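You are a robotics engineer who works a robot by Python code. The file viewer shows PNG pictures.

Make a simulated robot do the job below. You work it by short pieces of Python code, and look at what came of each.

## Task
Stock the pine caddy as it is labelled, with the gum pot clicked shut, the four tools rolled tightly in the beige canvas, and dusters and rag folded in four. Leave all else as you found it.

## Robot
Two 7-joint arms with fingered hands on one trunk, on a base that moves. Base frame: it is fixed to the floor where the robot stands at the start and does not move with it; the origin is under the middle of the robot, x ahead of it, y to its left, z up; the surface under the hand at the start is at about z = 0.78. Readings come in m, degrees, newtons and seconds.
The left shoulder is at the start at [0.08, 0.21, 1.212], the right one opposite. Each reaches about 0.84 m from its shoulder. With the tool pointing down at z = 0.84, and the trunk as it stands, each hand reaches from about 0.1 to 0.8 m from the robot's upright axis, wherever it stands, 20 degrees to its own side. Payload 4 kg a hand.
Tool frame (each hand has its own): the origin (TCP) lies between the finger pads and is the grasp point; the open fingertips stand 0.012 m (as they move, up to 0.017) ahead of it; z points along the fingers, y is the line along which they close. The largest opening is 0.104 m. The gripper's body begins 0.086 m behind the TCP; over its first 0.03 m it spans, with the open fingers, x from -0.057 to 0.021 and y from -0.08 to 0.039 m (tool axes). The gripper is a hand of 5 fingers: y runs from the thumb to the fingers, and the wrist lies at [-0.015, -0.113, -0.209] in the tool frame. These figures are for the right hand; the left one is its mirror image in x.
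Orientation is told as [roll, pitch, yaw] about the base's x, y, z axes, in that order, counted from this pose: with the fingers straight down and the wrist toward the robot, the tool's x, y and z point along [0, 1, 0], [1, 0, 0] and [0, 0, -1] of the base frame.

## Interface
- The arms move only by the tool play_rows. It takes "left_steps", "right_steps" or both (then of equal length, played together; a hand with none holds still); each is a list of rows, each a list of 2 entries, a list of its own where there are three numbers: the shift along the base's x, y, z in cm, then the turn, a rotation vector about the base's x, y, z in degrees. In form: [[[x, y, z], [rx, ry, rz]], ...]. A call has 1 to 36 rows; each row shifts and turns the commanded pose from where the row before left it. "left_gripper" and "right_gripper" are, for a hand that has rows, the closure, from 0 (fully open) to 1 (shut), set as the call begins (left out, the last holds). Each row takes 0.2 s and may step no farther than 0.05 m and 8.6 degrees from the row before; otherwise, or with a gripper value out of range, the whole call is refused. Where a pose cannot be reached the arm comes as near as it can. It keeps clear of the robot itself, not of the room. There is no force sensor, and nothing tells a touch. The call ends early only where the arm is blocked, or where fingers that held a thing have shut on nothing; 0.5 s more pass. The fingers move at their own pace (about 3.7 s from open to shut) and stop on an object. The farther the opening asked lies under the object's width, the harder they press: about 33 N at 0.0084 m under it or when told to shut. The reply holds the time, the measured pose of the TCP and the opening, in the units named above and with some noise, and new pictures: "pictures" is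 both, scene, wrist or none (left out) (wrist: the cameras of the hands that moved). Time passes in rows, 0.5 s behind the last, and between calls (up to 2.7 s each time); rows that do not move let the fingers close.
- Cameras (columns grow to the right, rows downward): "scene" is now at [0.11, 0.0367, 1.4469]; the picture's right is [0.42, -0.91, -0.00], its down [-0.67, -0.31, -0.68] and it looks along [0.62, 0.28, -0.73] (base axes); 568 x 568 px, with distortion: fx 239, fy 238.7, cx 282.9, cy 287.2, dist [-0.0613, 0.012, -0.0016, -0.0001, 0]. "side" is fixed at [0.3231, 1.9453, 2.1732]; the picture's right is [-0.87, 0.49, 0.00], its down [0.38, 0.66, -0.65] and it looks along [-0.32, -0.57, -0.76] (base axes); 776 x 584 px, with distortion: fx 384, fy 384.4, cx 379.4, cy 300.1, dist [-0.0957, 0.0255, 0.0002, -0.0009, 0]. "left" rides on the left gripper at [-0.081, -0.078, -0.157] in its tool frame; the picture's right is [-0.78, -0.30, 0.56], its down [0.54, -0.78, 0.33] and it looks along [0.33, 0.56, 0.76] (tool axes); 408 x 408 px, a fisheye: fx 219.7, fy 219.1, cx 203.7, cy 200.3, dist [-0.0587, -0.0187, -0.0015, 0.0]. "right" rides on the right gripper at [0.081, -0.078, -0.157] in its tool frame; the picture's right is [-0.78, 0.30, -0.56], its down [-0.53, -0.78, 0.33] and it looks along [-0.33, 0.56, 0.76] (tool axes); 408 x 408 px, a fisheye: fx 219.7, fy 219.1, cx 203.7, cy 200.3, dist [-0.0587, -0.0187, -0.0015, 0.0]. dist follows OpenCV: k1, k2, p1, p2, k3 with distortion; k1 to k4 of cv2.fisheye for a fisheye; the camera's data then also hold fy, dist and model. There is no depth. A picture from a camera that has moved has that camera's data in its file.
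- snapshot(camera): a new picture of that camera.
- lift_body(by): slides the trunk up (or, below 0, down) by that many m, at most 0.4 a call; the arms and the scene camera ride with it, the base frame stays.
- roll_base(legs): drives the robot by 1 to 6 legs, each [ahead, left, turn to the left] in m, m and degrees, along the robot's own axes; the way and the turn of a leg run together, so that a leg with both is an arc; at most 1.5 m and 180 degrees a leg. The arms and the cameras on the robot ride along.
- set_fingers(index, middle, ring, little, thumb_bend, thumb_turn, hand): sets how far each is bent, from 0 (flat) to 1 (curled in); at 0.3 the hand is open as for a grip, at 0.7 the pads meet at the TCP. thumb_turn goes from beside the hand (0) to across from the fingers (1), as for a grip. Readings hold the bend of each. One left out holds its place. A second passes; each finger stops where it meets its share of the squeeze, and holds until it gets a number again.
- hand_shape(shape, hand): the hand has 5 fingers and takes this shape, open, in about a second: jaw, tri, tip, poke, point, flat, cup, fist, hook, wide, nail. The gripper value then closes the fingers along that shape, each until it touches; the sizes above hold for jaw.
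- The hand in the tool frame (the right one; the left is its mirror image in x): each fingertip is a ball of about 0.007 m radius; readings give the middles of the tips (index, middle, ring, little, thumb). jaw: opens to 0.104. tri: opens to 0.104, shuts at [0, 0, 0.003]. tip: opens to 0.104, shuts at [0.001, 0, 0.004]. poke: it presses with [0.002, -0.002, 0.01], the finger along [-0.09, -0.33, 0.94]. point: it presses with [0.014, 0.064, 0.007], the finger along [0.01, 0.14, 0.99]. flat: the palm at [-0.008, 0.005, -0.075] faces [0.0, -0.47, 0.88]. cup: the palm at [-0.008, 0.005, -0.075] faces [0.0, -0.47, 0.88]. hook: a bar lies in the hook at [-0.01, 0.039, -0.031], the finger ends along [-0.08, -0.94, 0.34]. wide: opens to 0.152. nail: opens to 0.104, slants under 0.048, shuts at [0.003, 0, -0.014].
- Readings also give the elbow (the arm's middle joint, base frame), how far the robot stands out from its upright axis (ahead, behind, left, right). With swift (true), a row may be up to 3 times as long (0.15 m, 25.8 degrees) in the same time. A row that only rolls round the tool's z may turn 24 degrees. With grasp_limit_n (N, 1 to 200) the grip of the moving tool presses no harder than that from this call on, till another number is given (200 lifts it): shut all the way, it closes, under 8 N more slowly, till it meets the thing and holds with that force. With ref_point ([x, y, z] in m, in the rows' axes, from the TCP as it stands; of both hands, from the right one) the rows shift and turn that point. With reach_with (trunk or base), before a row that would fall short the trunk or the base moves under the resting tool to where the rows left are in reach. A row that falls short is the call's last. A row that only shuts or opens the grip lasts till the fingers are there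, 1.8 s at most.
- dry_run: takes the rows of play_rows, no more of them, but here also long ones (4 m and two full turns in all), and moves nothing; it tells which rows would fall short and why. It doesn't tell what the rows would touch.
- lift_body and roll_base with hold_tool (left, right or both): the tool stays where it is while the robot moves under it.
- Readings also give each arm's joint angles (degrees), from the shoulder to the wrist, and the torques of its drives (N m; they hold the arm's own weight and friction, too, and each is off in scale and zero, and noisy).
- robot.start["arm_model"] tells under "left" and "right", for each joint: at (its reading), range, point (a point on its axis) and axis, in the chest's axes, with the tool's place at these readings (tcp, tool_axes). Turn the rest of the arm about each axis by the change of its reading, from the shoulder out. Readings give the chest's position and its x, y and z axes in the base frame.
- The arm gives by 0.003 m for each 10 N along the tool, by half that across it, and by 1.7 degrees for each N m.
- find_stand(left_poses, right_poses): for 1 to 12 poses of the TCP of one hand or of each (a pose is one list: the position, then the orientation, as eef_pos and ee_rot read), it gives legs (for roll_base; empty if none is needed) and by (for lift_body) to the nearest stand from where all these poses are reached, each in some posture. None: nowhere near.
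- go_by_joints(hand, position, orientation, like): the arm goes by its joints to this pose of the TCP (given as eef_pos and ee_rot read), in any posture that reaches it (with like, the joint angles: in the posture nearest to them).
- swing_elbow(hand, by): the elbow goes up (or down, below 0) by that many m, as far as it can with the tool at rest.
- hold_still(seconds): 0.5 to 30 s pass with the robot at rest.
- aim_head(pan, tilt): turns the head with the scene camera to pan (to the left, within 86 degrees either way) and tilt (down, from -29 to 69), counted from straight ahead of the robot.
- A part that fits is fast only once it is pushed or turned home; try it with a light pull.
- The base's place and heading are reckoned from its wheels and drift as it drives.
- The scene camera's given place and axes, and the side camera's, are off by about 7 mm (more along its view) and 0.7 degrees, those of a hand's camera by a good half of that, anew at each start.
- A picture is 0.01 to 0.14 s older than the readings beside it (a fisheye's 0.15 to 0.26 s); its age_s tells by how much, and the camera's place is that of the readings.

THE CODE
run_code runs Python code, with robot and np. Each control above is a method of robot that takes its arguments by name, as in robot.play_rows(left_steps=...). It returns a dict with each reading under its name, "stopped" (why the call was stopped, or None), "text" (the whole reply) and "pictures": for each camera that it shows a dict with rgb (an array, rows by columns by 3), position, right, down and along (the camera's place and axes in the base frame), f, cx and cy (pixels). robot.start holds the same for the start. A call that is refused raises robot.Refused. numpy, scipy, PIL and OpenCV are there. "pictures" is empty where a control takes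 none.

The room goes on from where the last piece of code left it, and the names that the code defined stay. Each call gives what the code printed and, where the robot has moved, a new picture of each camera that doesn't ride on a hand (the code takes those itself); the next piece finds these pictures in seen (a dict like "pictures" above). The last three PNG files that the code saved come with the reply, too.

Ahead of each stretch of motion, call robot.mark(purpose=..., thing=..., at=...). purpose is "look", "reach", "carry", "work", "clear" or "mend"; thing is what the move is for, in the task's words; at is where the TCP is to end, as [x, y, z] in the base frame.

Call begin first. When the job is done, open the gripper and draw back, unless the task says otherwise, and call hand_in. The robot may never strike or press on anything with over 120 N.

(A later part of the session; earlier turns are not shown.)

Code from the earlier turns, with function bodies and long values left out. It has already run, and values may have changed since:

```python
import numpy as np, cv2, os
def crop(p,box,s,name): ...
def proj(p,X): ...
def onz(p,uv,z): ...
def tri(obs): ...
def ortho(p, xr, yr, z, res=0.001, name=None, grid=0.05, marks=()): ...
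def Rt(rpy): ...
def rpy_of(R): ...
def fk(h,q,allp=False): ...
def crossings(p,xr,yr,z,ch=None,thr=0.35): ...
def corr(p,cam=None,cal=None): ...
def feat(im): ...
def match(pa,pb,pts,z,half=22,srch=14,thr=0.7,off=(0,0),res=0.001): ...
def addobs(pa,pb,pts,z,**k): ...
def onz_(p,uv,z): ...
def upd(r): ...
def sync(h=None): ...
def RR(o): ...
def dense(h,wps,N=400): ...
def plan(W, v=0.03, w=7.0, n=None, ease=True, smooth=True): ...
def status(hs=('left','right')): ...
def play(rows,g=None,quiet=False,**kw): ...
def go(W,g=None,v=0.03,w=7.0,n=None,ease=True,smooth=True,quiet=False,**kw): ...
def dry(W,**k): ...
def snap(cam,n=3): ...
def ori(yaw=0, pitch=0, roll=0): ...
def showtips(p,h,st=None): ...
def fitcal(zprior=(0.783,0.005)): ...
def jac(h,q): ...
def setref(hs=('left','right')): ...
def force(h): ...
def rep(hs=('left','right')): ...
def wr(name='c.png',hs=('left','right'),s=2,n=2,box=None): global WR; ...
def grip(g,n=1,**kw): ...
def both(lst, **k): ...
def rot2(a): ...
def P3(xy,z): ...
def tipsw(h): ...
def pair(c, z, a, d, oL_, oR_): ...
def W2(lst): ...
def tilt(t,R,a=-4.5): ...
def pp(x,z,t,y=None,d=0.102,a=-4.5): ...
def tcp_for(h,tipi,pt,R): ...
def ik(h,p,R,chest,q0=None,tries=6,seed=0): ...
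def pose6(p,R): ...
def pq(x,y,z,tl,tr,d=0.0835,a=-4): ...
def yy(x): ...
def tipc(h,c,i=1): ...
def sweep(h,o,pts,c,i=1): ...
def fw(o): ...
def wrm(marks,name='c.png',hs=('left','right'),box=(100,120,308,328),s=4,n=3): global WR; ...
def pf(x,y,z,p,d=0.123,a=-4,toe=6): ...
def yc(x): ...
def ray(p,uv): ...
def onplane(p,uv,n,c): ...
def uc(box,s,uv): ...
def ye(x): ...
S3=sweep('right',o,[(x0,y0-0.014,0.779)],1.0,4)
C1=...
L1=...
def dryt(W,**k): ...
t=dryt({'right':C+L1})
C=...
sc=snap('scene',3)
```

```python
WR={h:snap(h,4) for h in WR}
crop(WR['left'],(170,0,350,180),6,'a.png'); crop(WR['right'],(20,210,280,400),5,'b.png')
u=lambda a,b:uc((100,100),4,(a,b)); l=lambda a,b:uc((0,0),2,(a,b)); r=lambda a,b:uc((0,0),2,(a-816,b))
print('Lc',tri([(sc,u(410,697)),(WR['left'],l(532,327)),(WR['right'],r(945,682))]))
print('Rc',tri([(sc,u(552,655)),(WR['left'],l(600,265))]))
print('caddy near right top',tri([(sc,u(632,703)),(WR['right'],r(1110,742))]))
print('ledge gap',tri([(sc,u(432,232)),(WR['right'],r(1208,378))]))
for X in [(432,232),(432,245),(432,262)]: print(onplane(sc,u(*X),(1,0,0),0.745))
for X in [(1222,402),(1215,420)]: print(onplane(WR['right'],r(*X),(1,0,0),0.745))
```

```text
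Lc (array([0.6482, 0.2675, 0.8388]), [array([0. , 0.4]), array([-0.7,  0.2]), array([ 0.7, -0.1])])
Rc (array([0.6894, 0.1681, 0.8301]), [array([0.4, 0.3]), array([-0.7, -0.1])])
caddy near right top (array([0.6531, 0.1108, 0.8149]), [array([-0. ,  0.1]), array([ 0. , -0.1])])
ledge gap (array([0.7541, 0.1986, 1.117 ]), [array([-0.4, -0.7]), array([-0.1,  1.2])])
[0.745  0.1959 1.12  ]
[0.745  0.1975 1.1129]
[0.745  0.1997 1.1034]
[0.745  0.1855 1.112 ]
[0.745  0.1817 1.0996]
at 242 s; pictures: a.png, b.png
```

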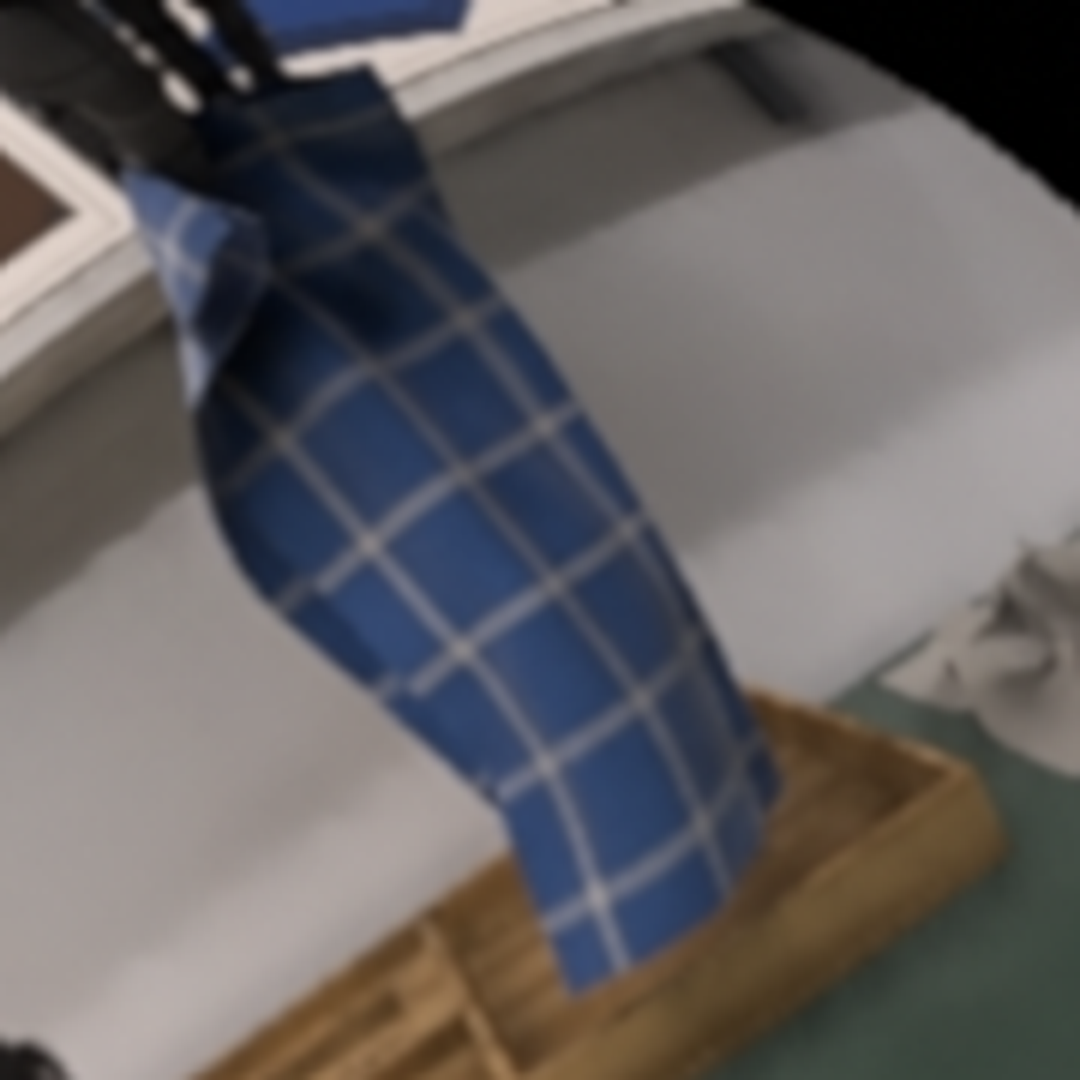

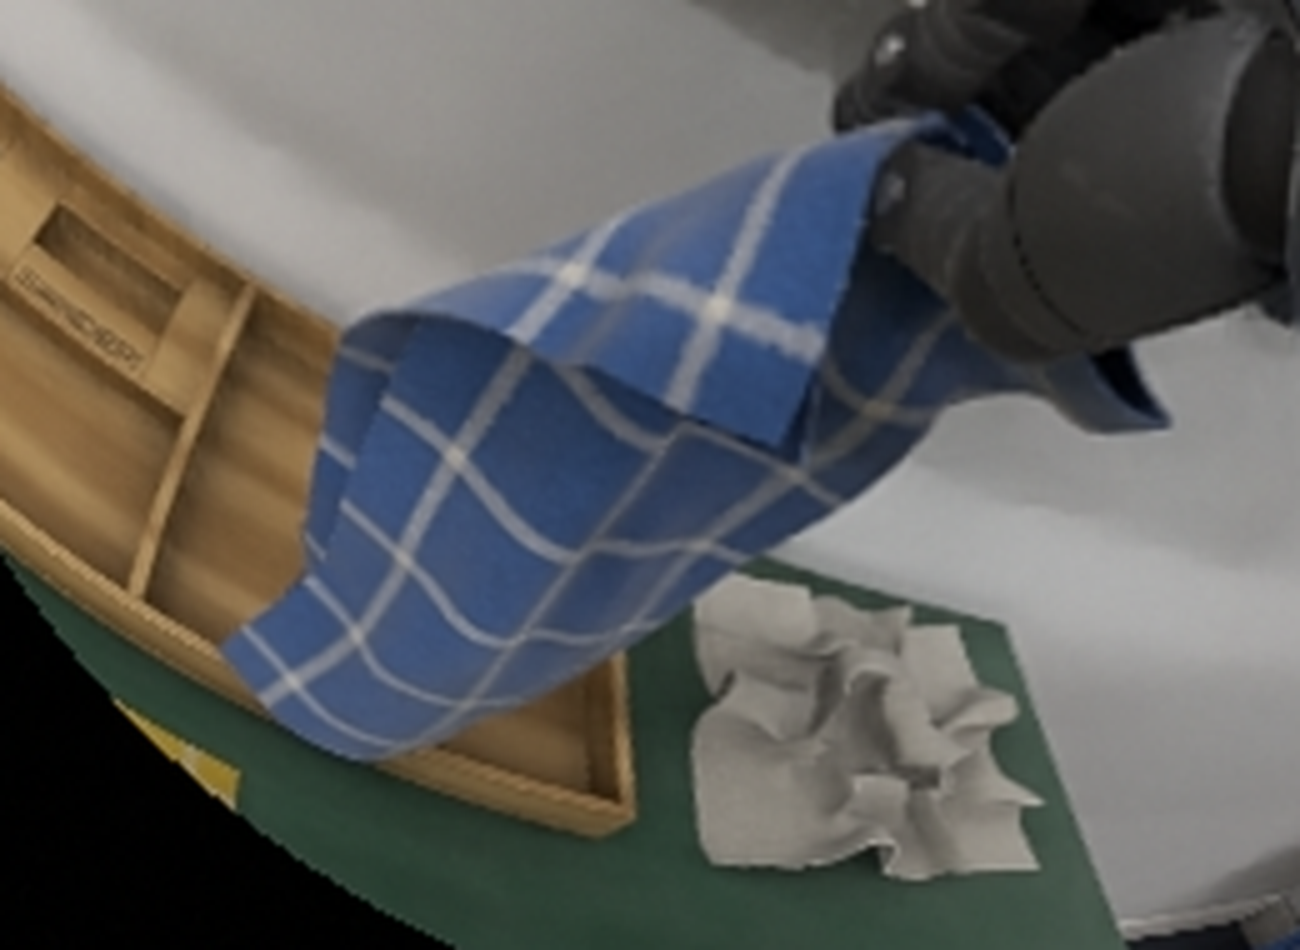

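```python
L1=[((0.692,0.200,1.088),ori(-4,50)),((0.703,0.199,1.052),ori(-4,55)),((0.73,0.197,1.028),ori(-4,55)),((0.77,0.195,0.988),ori(-4,55))]
L2=[((0.825,0.191,0.93),ori(-4,50))]
print(dryt({'right':L1+L2}))
robot.mark(purpose='work',thing='blue duster',at=[0.77,0.195,0.988])
go({'right':L1},v=0.014)
wr('c.png')
sc=snap('scene',3); crop(sc,(100,100,400,400),4,'a.png')
```

```text
every row is in reach
right pos [0.7704, 0.1952, 0.9875] rot [-0.4, -54.8, -3.5] gap 0.0 err mm [ 0.4  0.2 -0.5] q [-65.0, 48.4, 40.6, 64.8, -102.8, -33.7, 68.3] tq [-0.66, 13.34, -3.45, 5.86, -0.6, 0.39, -0.1]
at 246 s; pictures: scene, side, c.png, a.png
```

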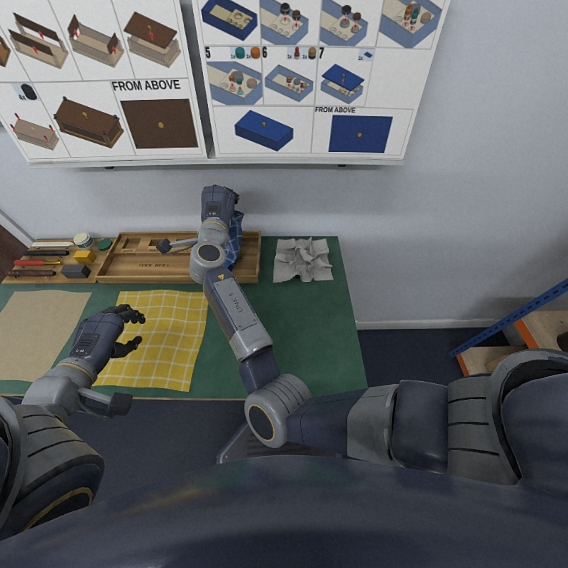

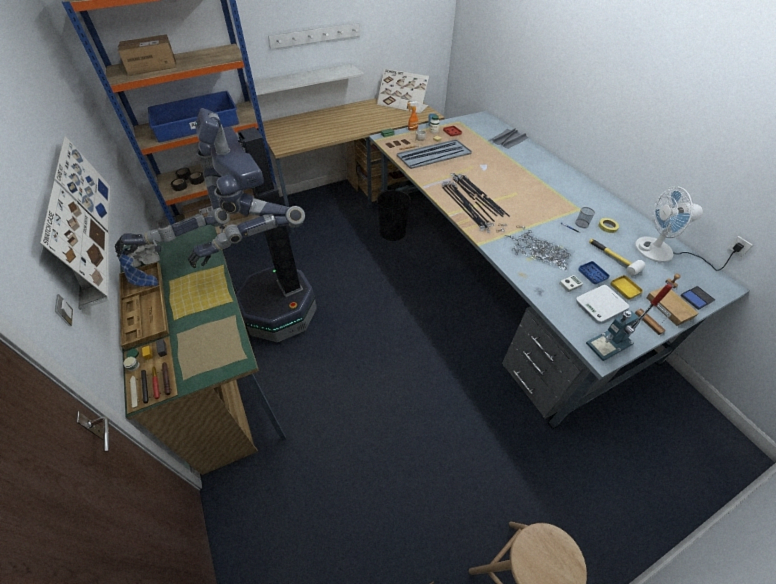

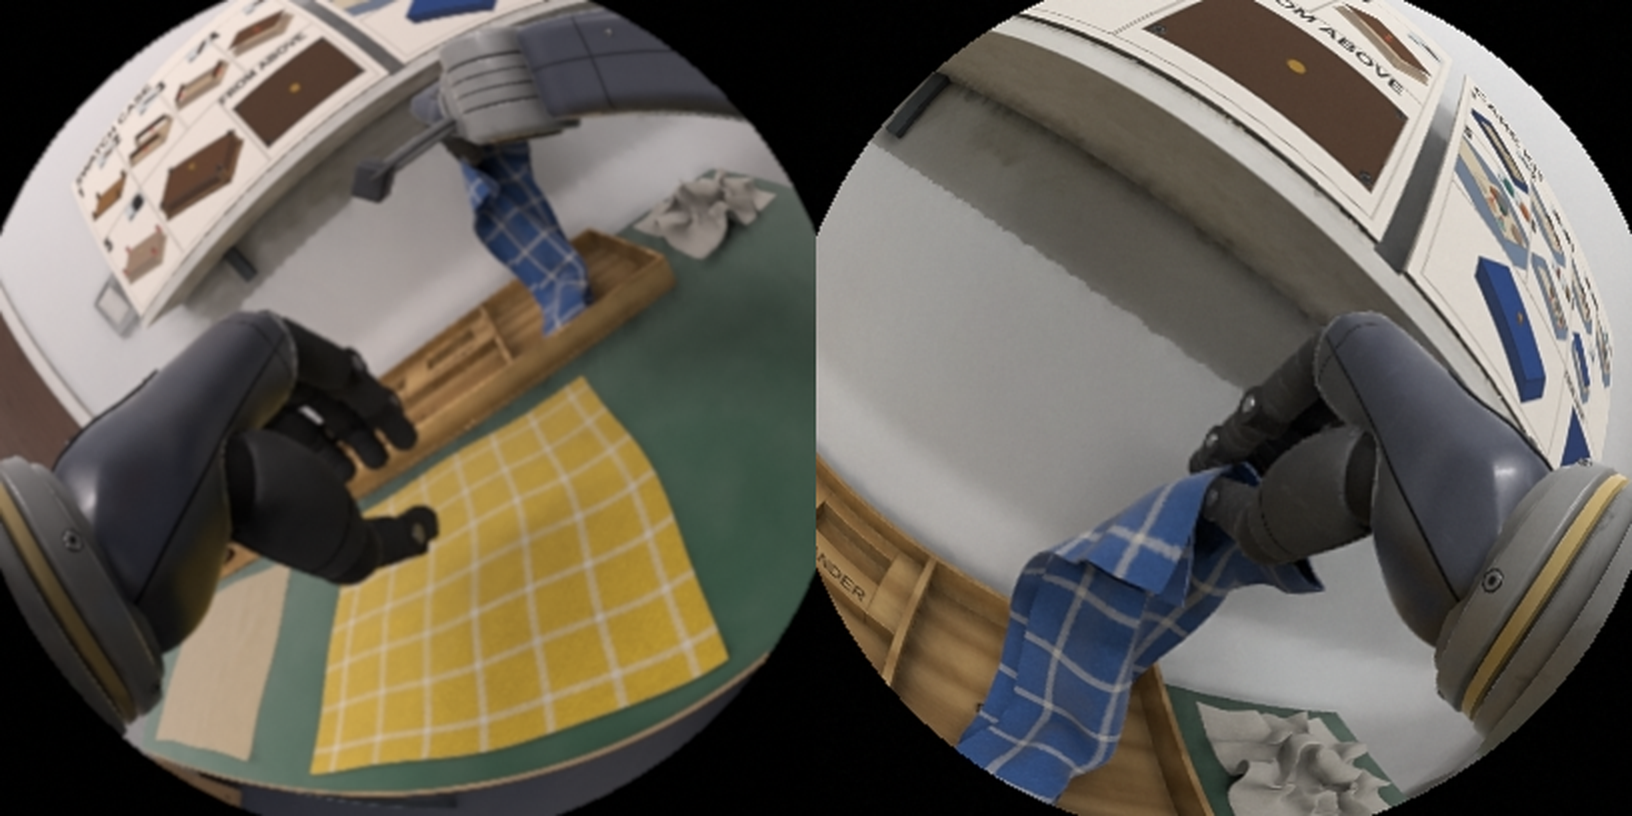

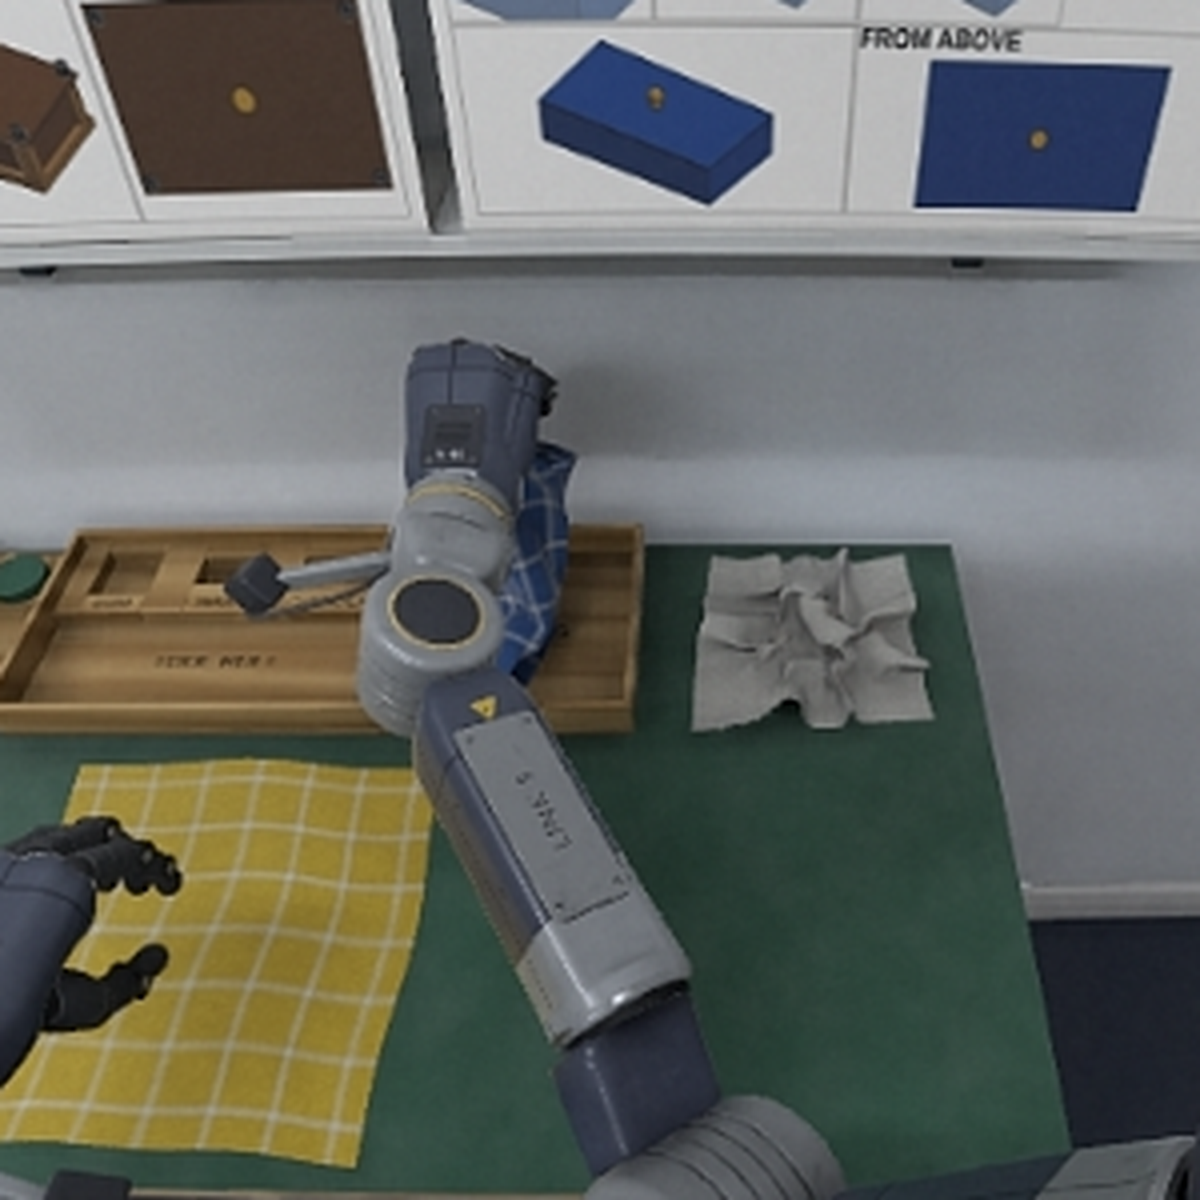

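```python
WR={h:snap(h,5) for h in WR}
crop(WR['left'],(210,60,340,190),8,'a.png'); crop(WR['right'],(40,220,270,408),5,'b.png')
sd=snap('side',6); crop(sd,(110,230,180,310),13,'c.png')
```

```text
at 246 s; pictures: a.png, b.png, c.png
```

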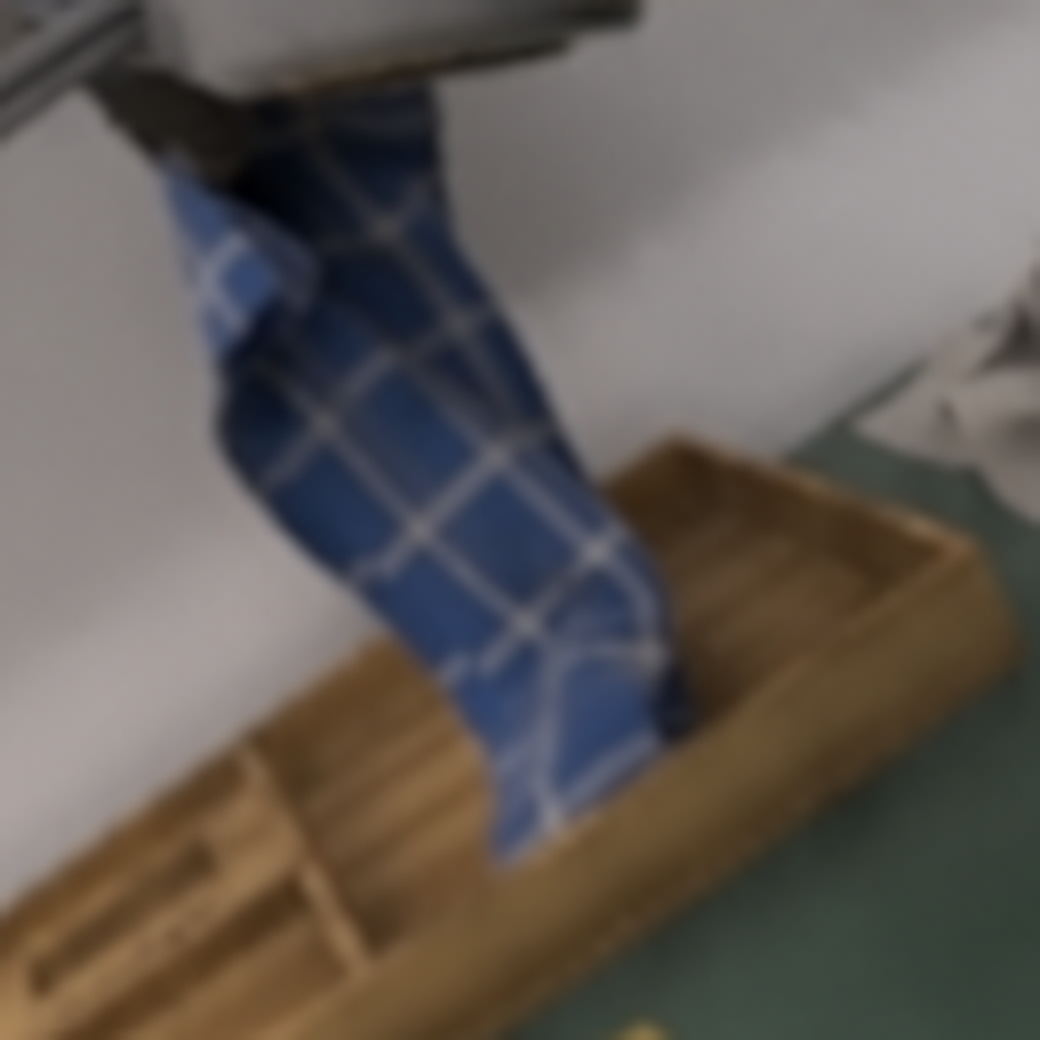

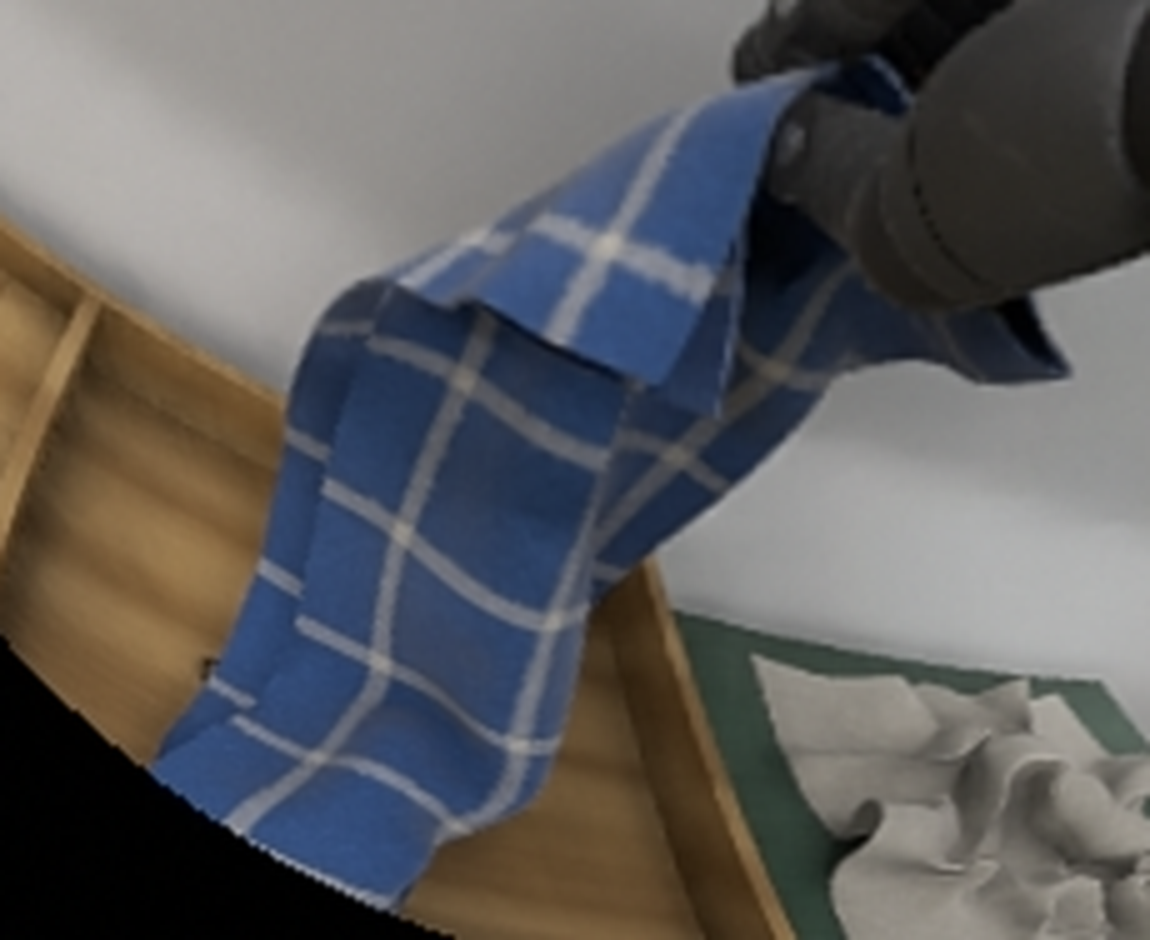

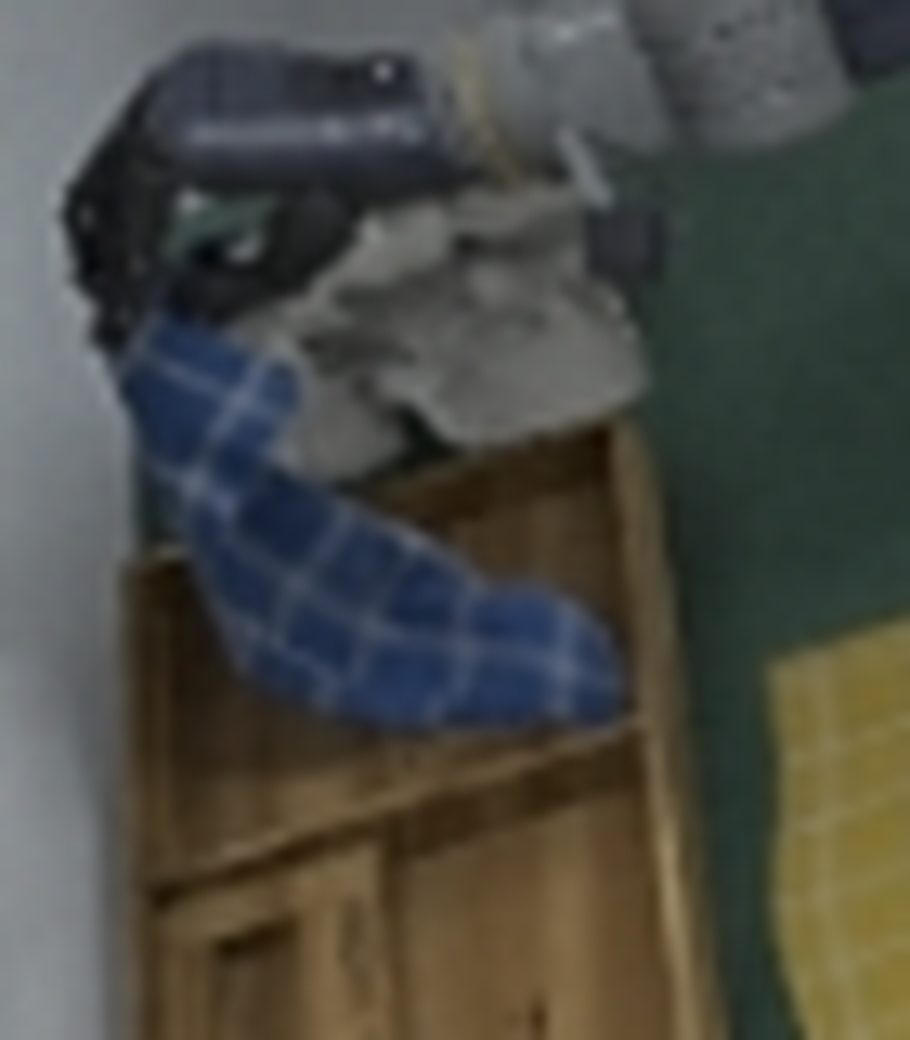

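```python
l=lambda a:uc((210,60),8,a); r=lambda a:uc((40,220),5,a)
for nm,a,b in [('A3',(323,422),(462,380)),('A4',(420,533),(403,533)),('A5',(527,627),(380,665)),('A6',(545,715),(322,757)),('A6b',(550,660),(322,757)),('A7',(550,812),(225,828)),('B3',(400,355),(605,465)),('B4',(497,457),(553,622)),('B5',(597,553),(518,747)),('B6',(650,655),(455,828)),('B7',(657,740),(395,905)),('C2',(380,225),(775,370)),('C3',(462,322),(680,457)),('C4',(525,430),(598,572))]:
    print(nm,tri([(WR['left'],l(a)),(WR['right'],r(b))]))
```

```text
A3 (array([0.7724, 0.217 , 0.9013]), [array([-0.2,  0.3]), array([0.9, 0. ])])
A4 (array([0.7622, 0.2141, 0.8625]), [array([-0.,  0.]), array([0., 0.])])
A5 (array([0.7497, 0.2061, 0.8263]), [array([-0.1,  0.1]), array([0.2, 0. ])])
A6 (array([0.7213, 0.2198, 0.8147]), [array([ 0.3, -0.3]), array([-0.9, -0.2])])
A6b (array([0.7141, 0.2177, 0.8277]), [array([-1.5,  1.9]), array([5.2, 1.3])])
A7 (array([0.6922, 0.2396, 0.8051]), [array([-0.4,  0.4]), array([1.1, 0.4])])
B3 (array([0.7535, 0.1914, 0.9077]), [array([-0.1,  0.5]), array([ 1.3, -0.2])])
B4 (array([0.7377, 0.1887, 0.8741]), [array([-0.1,  0.2]), array([ 0.5, -0. ])])
B5 (array([0.724 , 0.1833, 0.8411]), [array([-0.1,  0.2]), array([0.5, 0. ])])
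B6 (array([0.7096, 0.1896, 0.8153]), [array([-0.1,  0.2]), array([0.5, 0. ])])
B7 (array([0.6821, 0.2063, 0.8084]), [array([-0. ,  0.1]), array([0.1, 0. ])])
C2 (array([0.7581, 0.1719, 0.9392]), [array([0. , 0.5]), array([ 1.1, -0.4])])
C3 (array([0.7754, 0.1645, 0.9011]), [array([-0. ,  0.3]), array([ 0.7, -0.2])])
C4 (array([0.7642, 0.17  , 0.8684]), [array([ 0., -0.]), array([-0.1,  0. ])])
at 246 s; pictures: none, as the robot has not moved
```

```python
def ln(x0,s): # point on the strip's axis: s = distance left of the table's right edge
    a=np.radians(-4); return np.array([x0,ye(x0)])+s*np.array([-np.sin(a),np.cos(a)])
B0=[((0.735,0.197,1.03),ori(-4,55)),((0.68,0.195,1.09),ori(-4,50))]
res={}
for x0 in (0.48,0.53):
  for nm,mid in {'a':[((0.61,0.12,1.10),ori(15,45)),(P3(ln(x0,0.20),1.07),ori(60,40))],
               'b':[((0.62,0.08,1.10),ori(0,45)),(P3(ln(x0,0.17),1.07),ori(45,35))],
               'c':[((0.62,0.12,1.10),ori(25,35)),(P3(ln(x0,0.20),1.07),ori(80,25))]}.items():
    lay=[(P3(ln(x0,0.12),1.01),ori(80,40)),(P3(ln(x0,0.0),0.89),ori(86,45)),(P3(ln(x0,-0.08),0.87),ori(86,45))]
    fold=[(P3(ln(x0,-0.03),0.92),ori(86,15)),(P3(ln(x0,0.04),0.885),ori(86,-15)),(P3(ln(x0,0.095),0.81),ori(86,-35))]
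    print(x0,nm,dryt({'right':B0+mid+lay})[:200]); 
    print('     ',dryt({'right':B0+mid+lay+fold})[:200])
```

```text
0.48 a every row is in reach
      every row is in reach
0.48 b every row is in reach
      every row is in reach
0.48 c every row is in reach
      every row is in reach
0.53 a every row is in reach
      every row is in reach
0.53 b every row is in reach
      every row is in reach
0.53 c every row is in reach
      every row is in reach
at 246 s; pictures: scene, side
```

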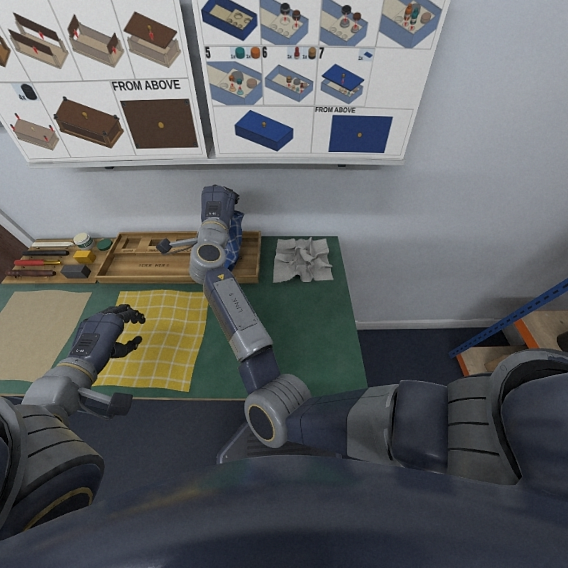

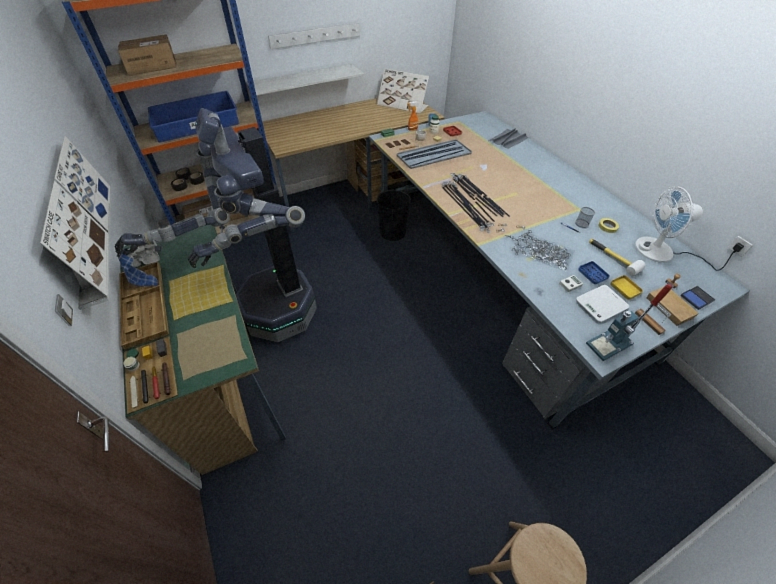

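```python
x0=0.47
mid=[((0.60,0.16,1.10),ori(28,38)),(P3(ln(x0,0.27),1.075),ori(80,28))]
lay=[(P3(ln(x0,0.23),1.03),ori(86,35)),(P3(ln(x0,0.13),0.93),ori(86,45)),(P3(ln(x0,0.01),0.84),ori(86,52))]
t=dryt({'right':B0+mid+lay}); print(t)
if t.startswith('every'):
    robot.mark(purpose='mend',thing='blue duster',at=list(map(float,lay[-1][0])))
    go({'right':B0+mid},v=0.03,w=6,quiet=True)
    s1=snap('scene',3); crop(s1,(150,130,450,430),3,'b.png')
    go({'right':lay},v=0.022)
    wr('c.png')
    sc=snap('scene',3); ortho(sc,(0.28,0.70),(-0.28,0.22),0.783,res=0.0005,name='a.png')
```

```text
every row is in reach
right pos [0.4716, -0.1418, 0.84] rot [0.1, -52.0, 85.7] gap 0.0 err mm [ 0.9 -0.6  0. ] q [77.8, 22.2, -50.1, 75.7, 105.9, -115.1, -90.1] tq [-0.32, 6.49, 1.66, 5.08, 1.12, -0.04, -0.01]
at 259 s; pictures: scene, side, b.png, c.png, a.png
```

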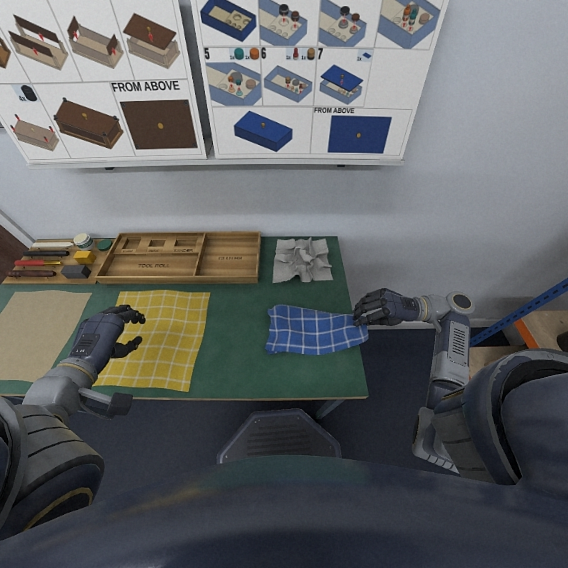

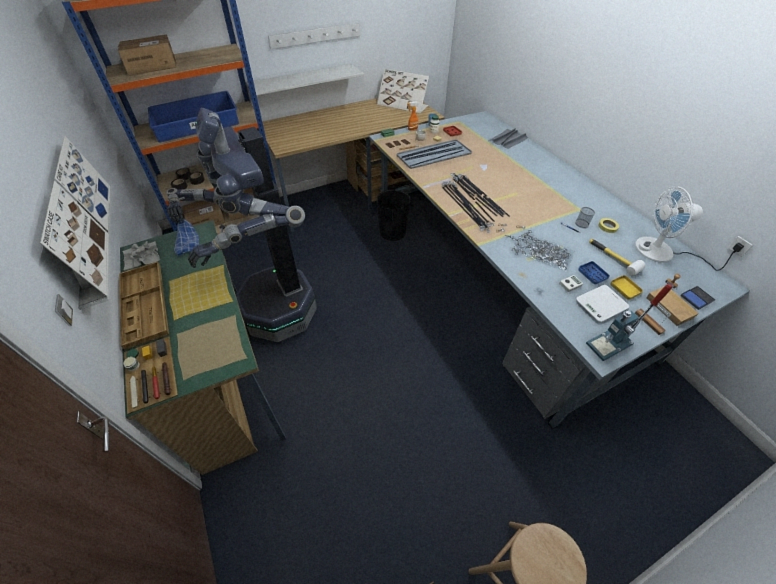

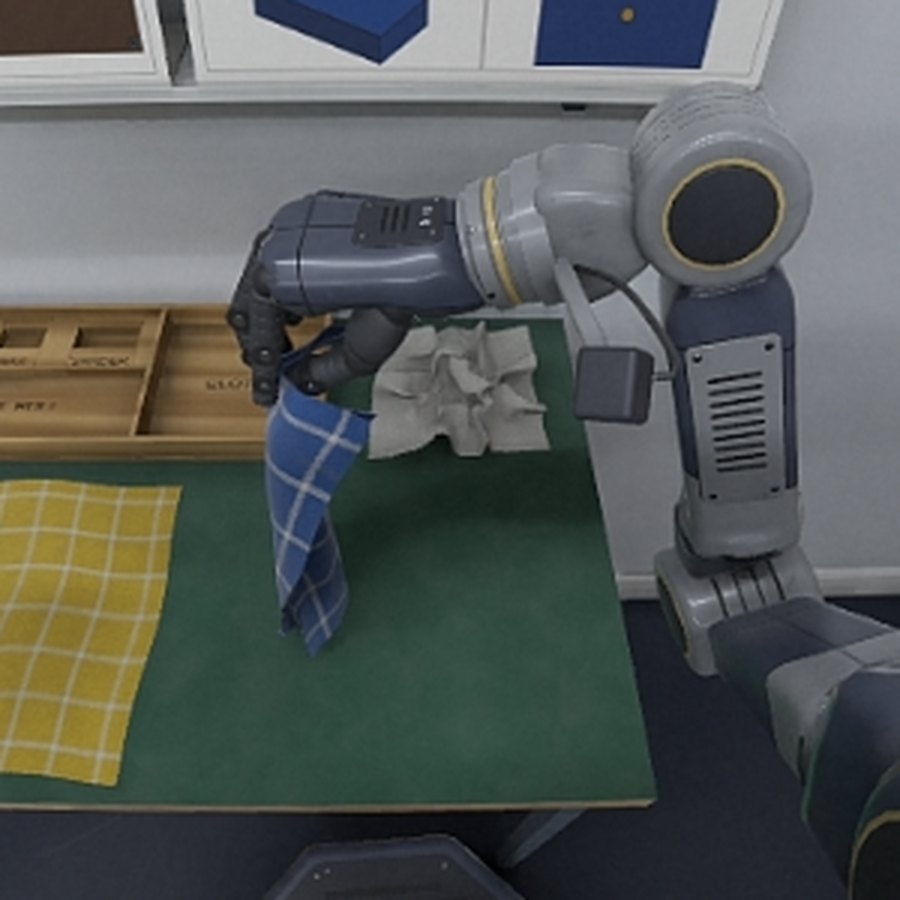

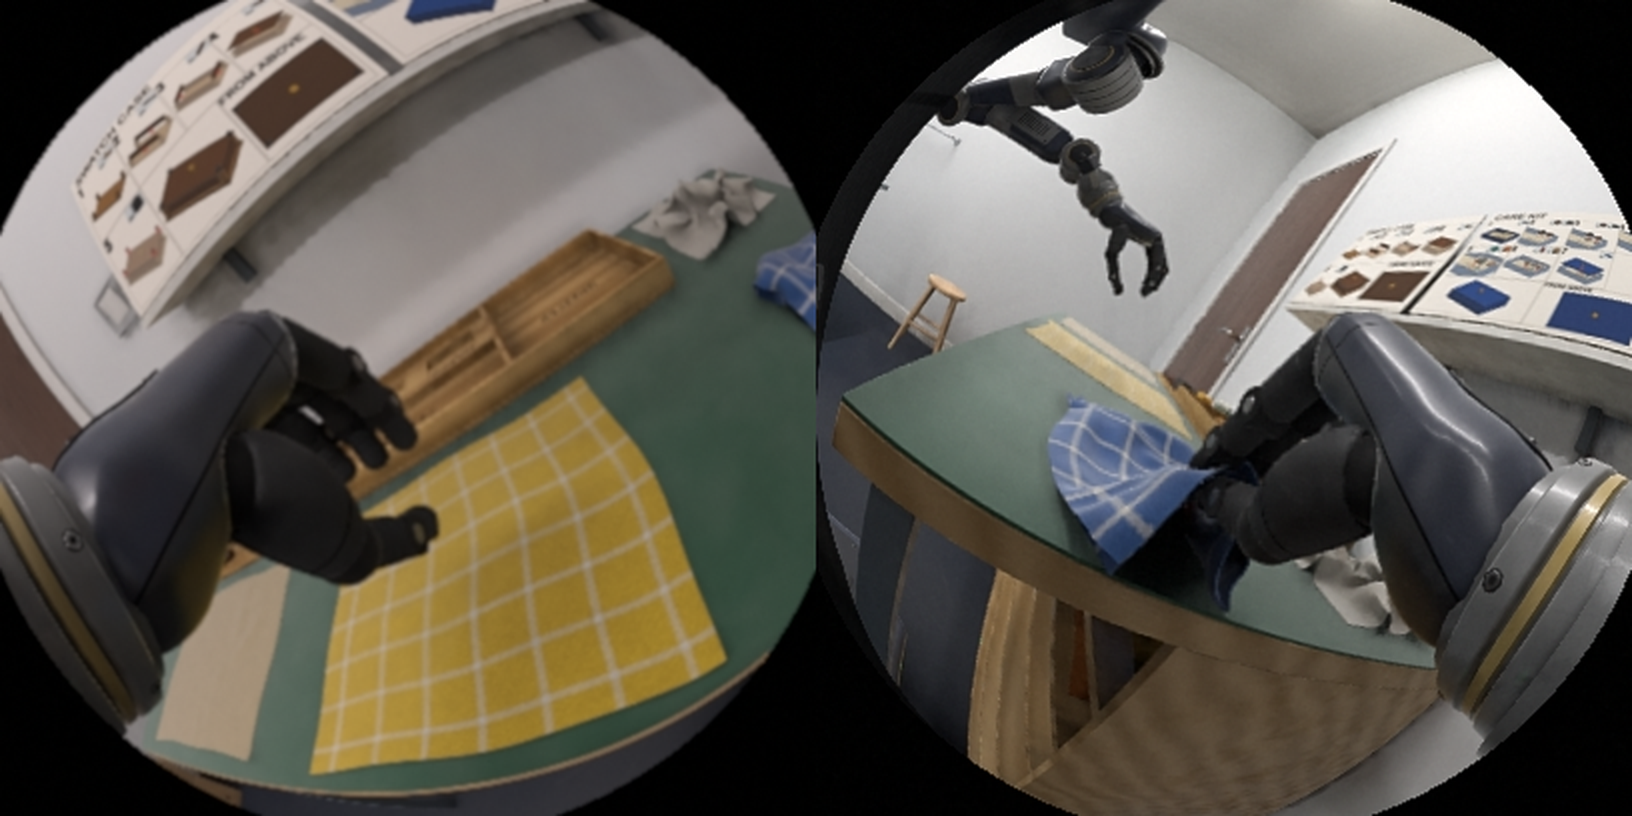

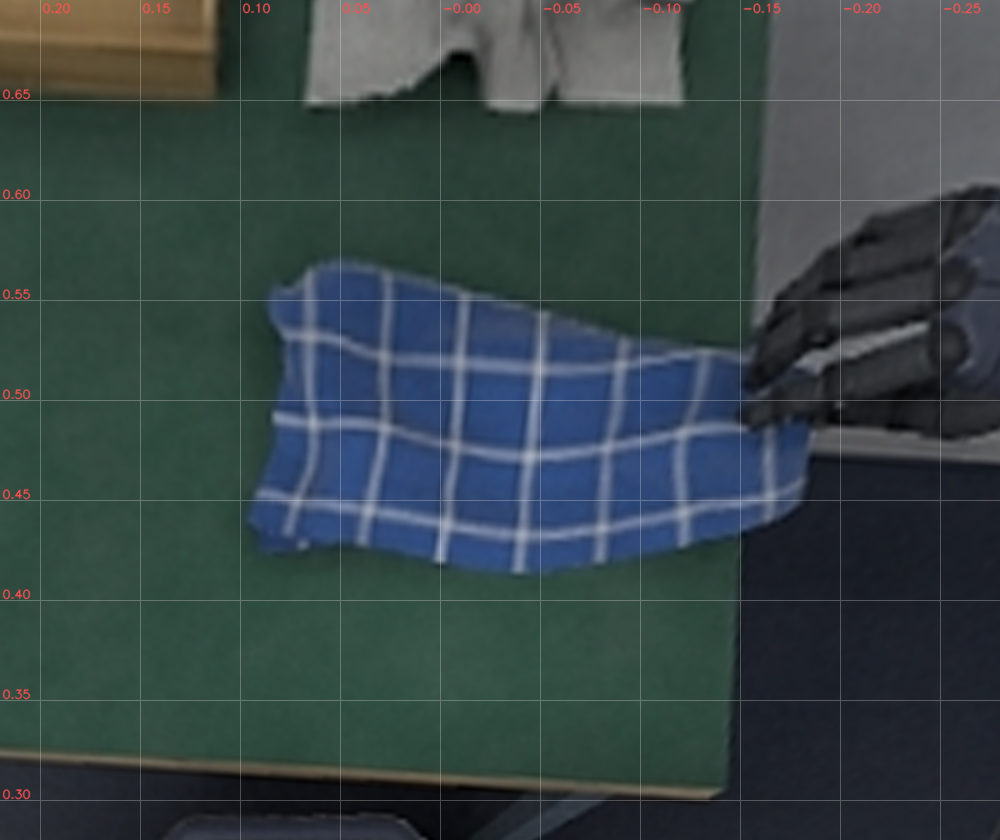

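```python
crop(sc,(255,290,375,370),9,'b.png')
W={'right':[(P3(ln(x0,-0.05),0.835),ori(86,50)),(P3(ln(x0,-0.112),0.845),ori(86,42))]}
t=dryt(W); print(t)
if t.startswith('every'):
    robot.mark(purpose='work',thing='blue duster',at=list(map(float,W['right'][-1][0])))
    go(W,v=0.022)
    wr('c.png',hs=('right',),s=3)
    sc=snap('scene',3); ortho(sc,(0.28,0.70),(-0.33,0.17),0.783,res=0.0005,name='a.png')
```

```text
every row is in reach
right pos [0.4635, -0.2622, 0.8445] rot [-0.2, -42.0, 85.9] gap 0.0 err mm [ 1.3  0.7 -0.5] q [86.1, 46.4, -67.0, 62.8, 118.0, -114.8, -99.4] tq [-0.28, 10.8, 3.32, 3.78, 1.2, -0.32, -0.08]
at 262 s; pictures: scene, side, b.png, c.png, a.png
```

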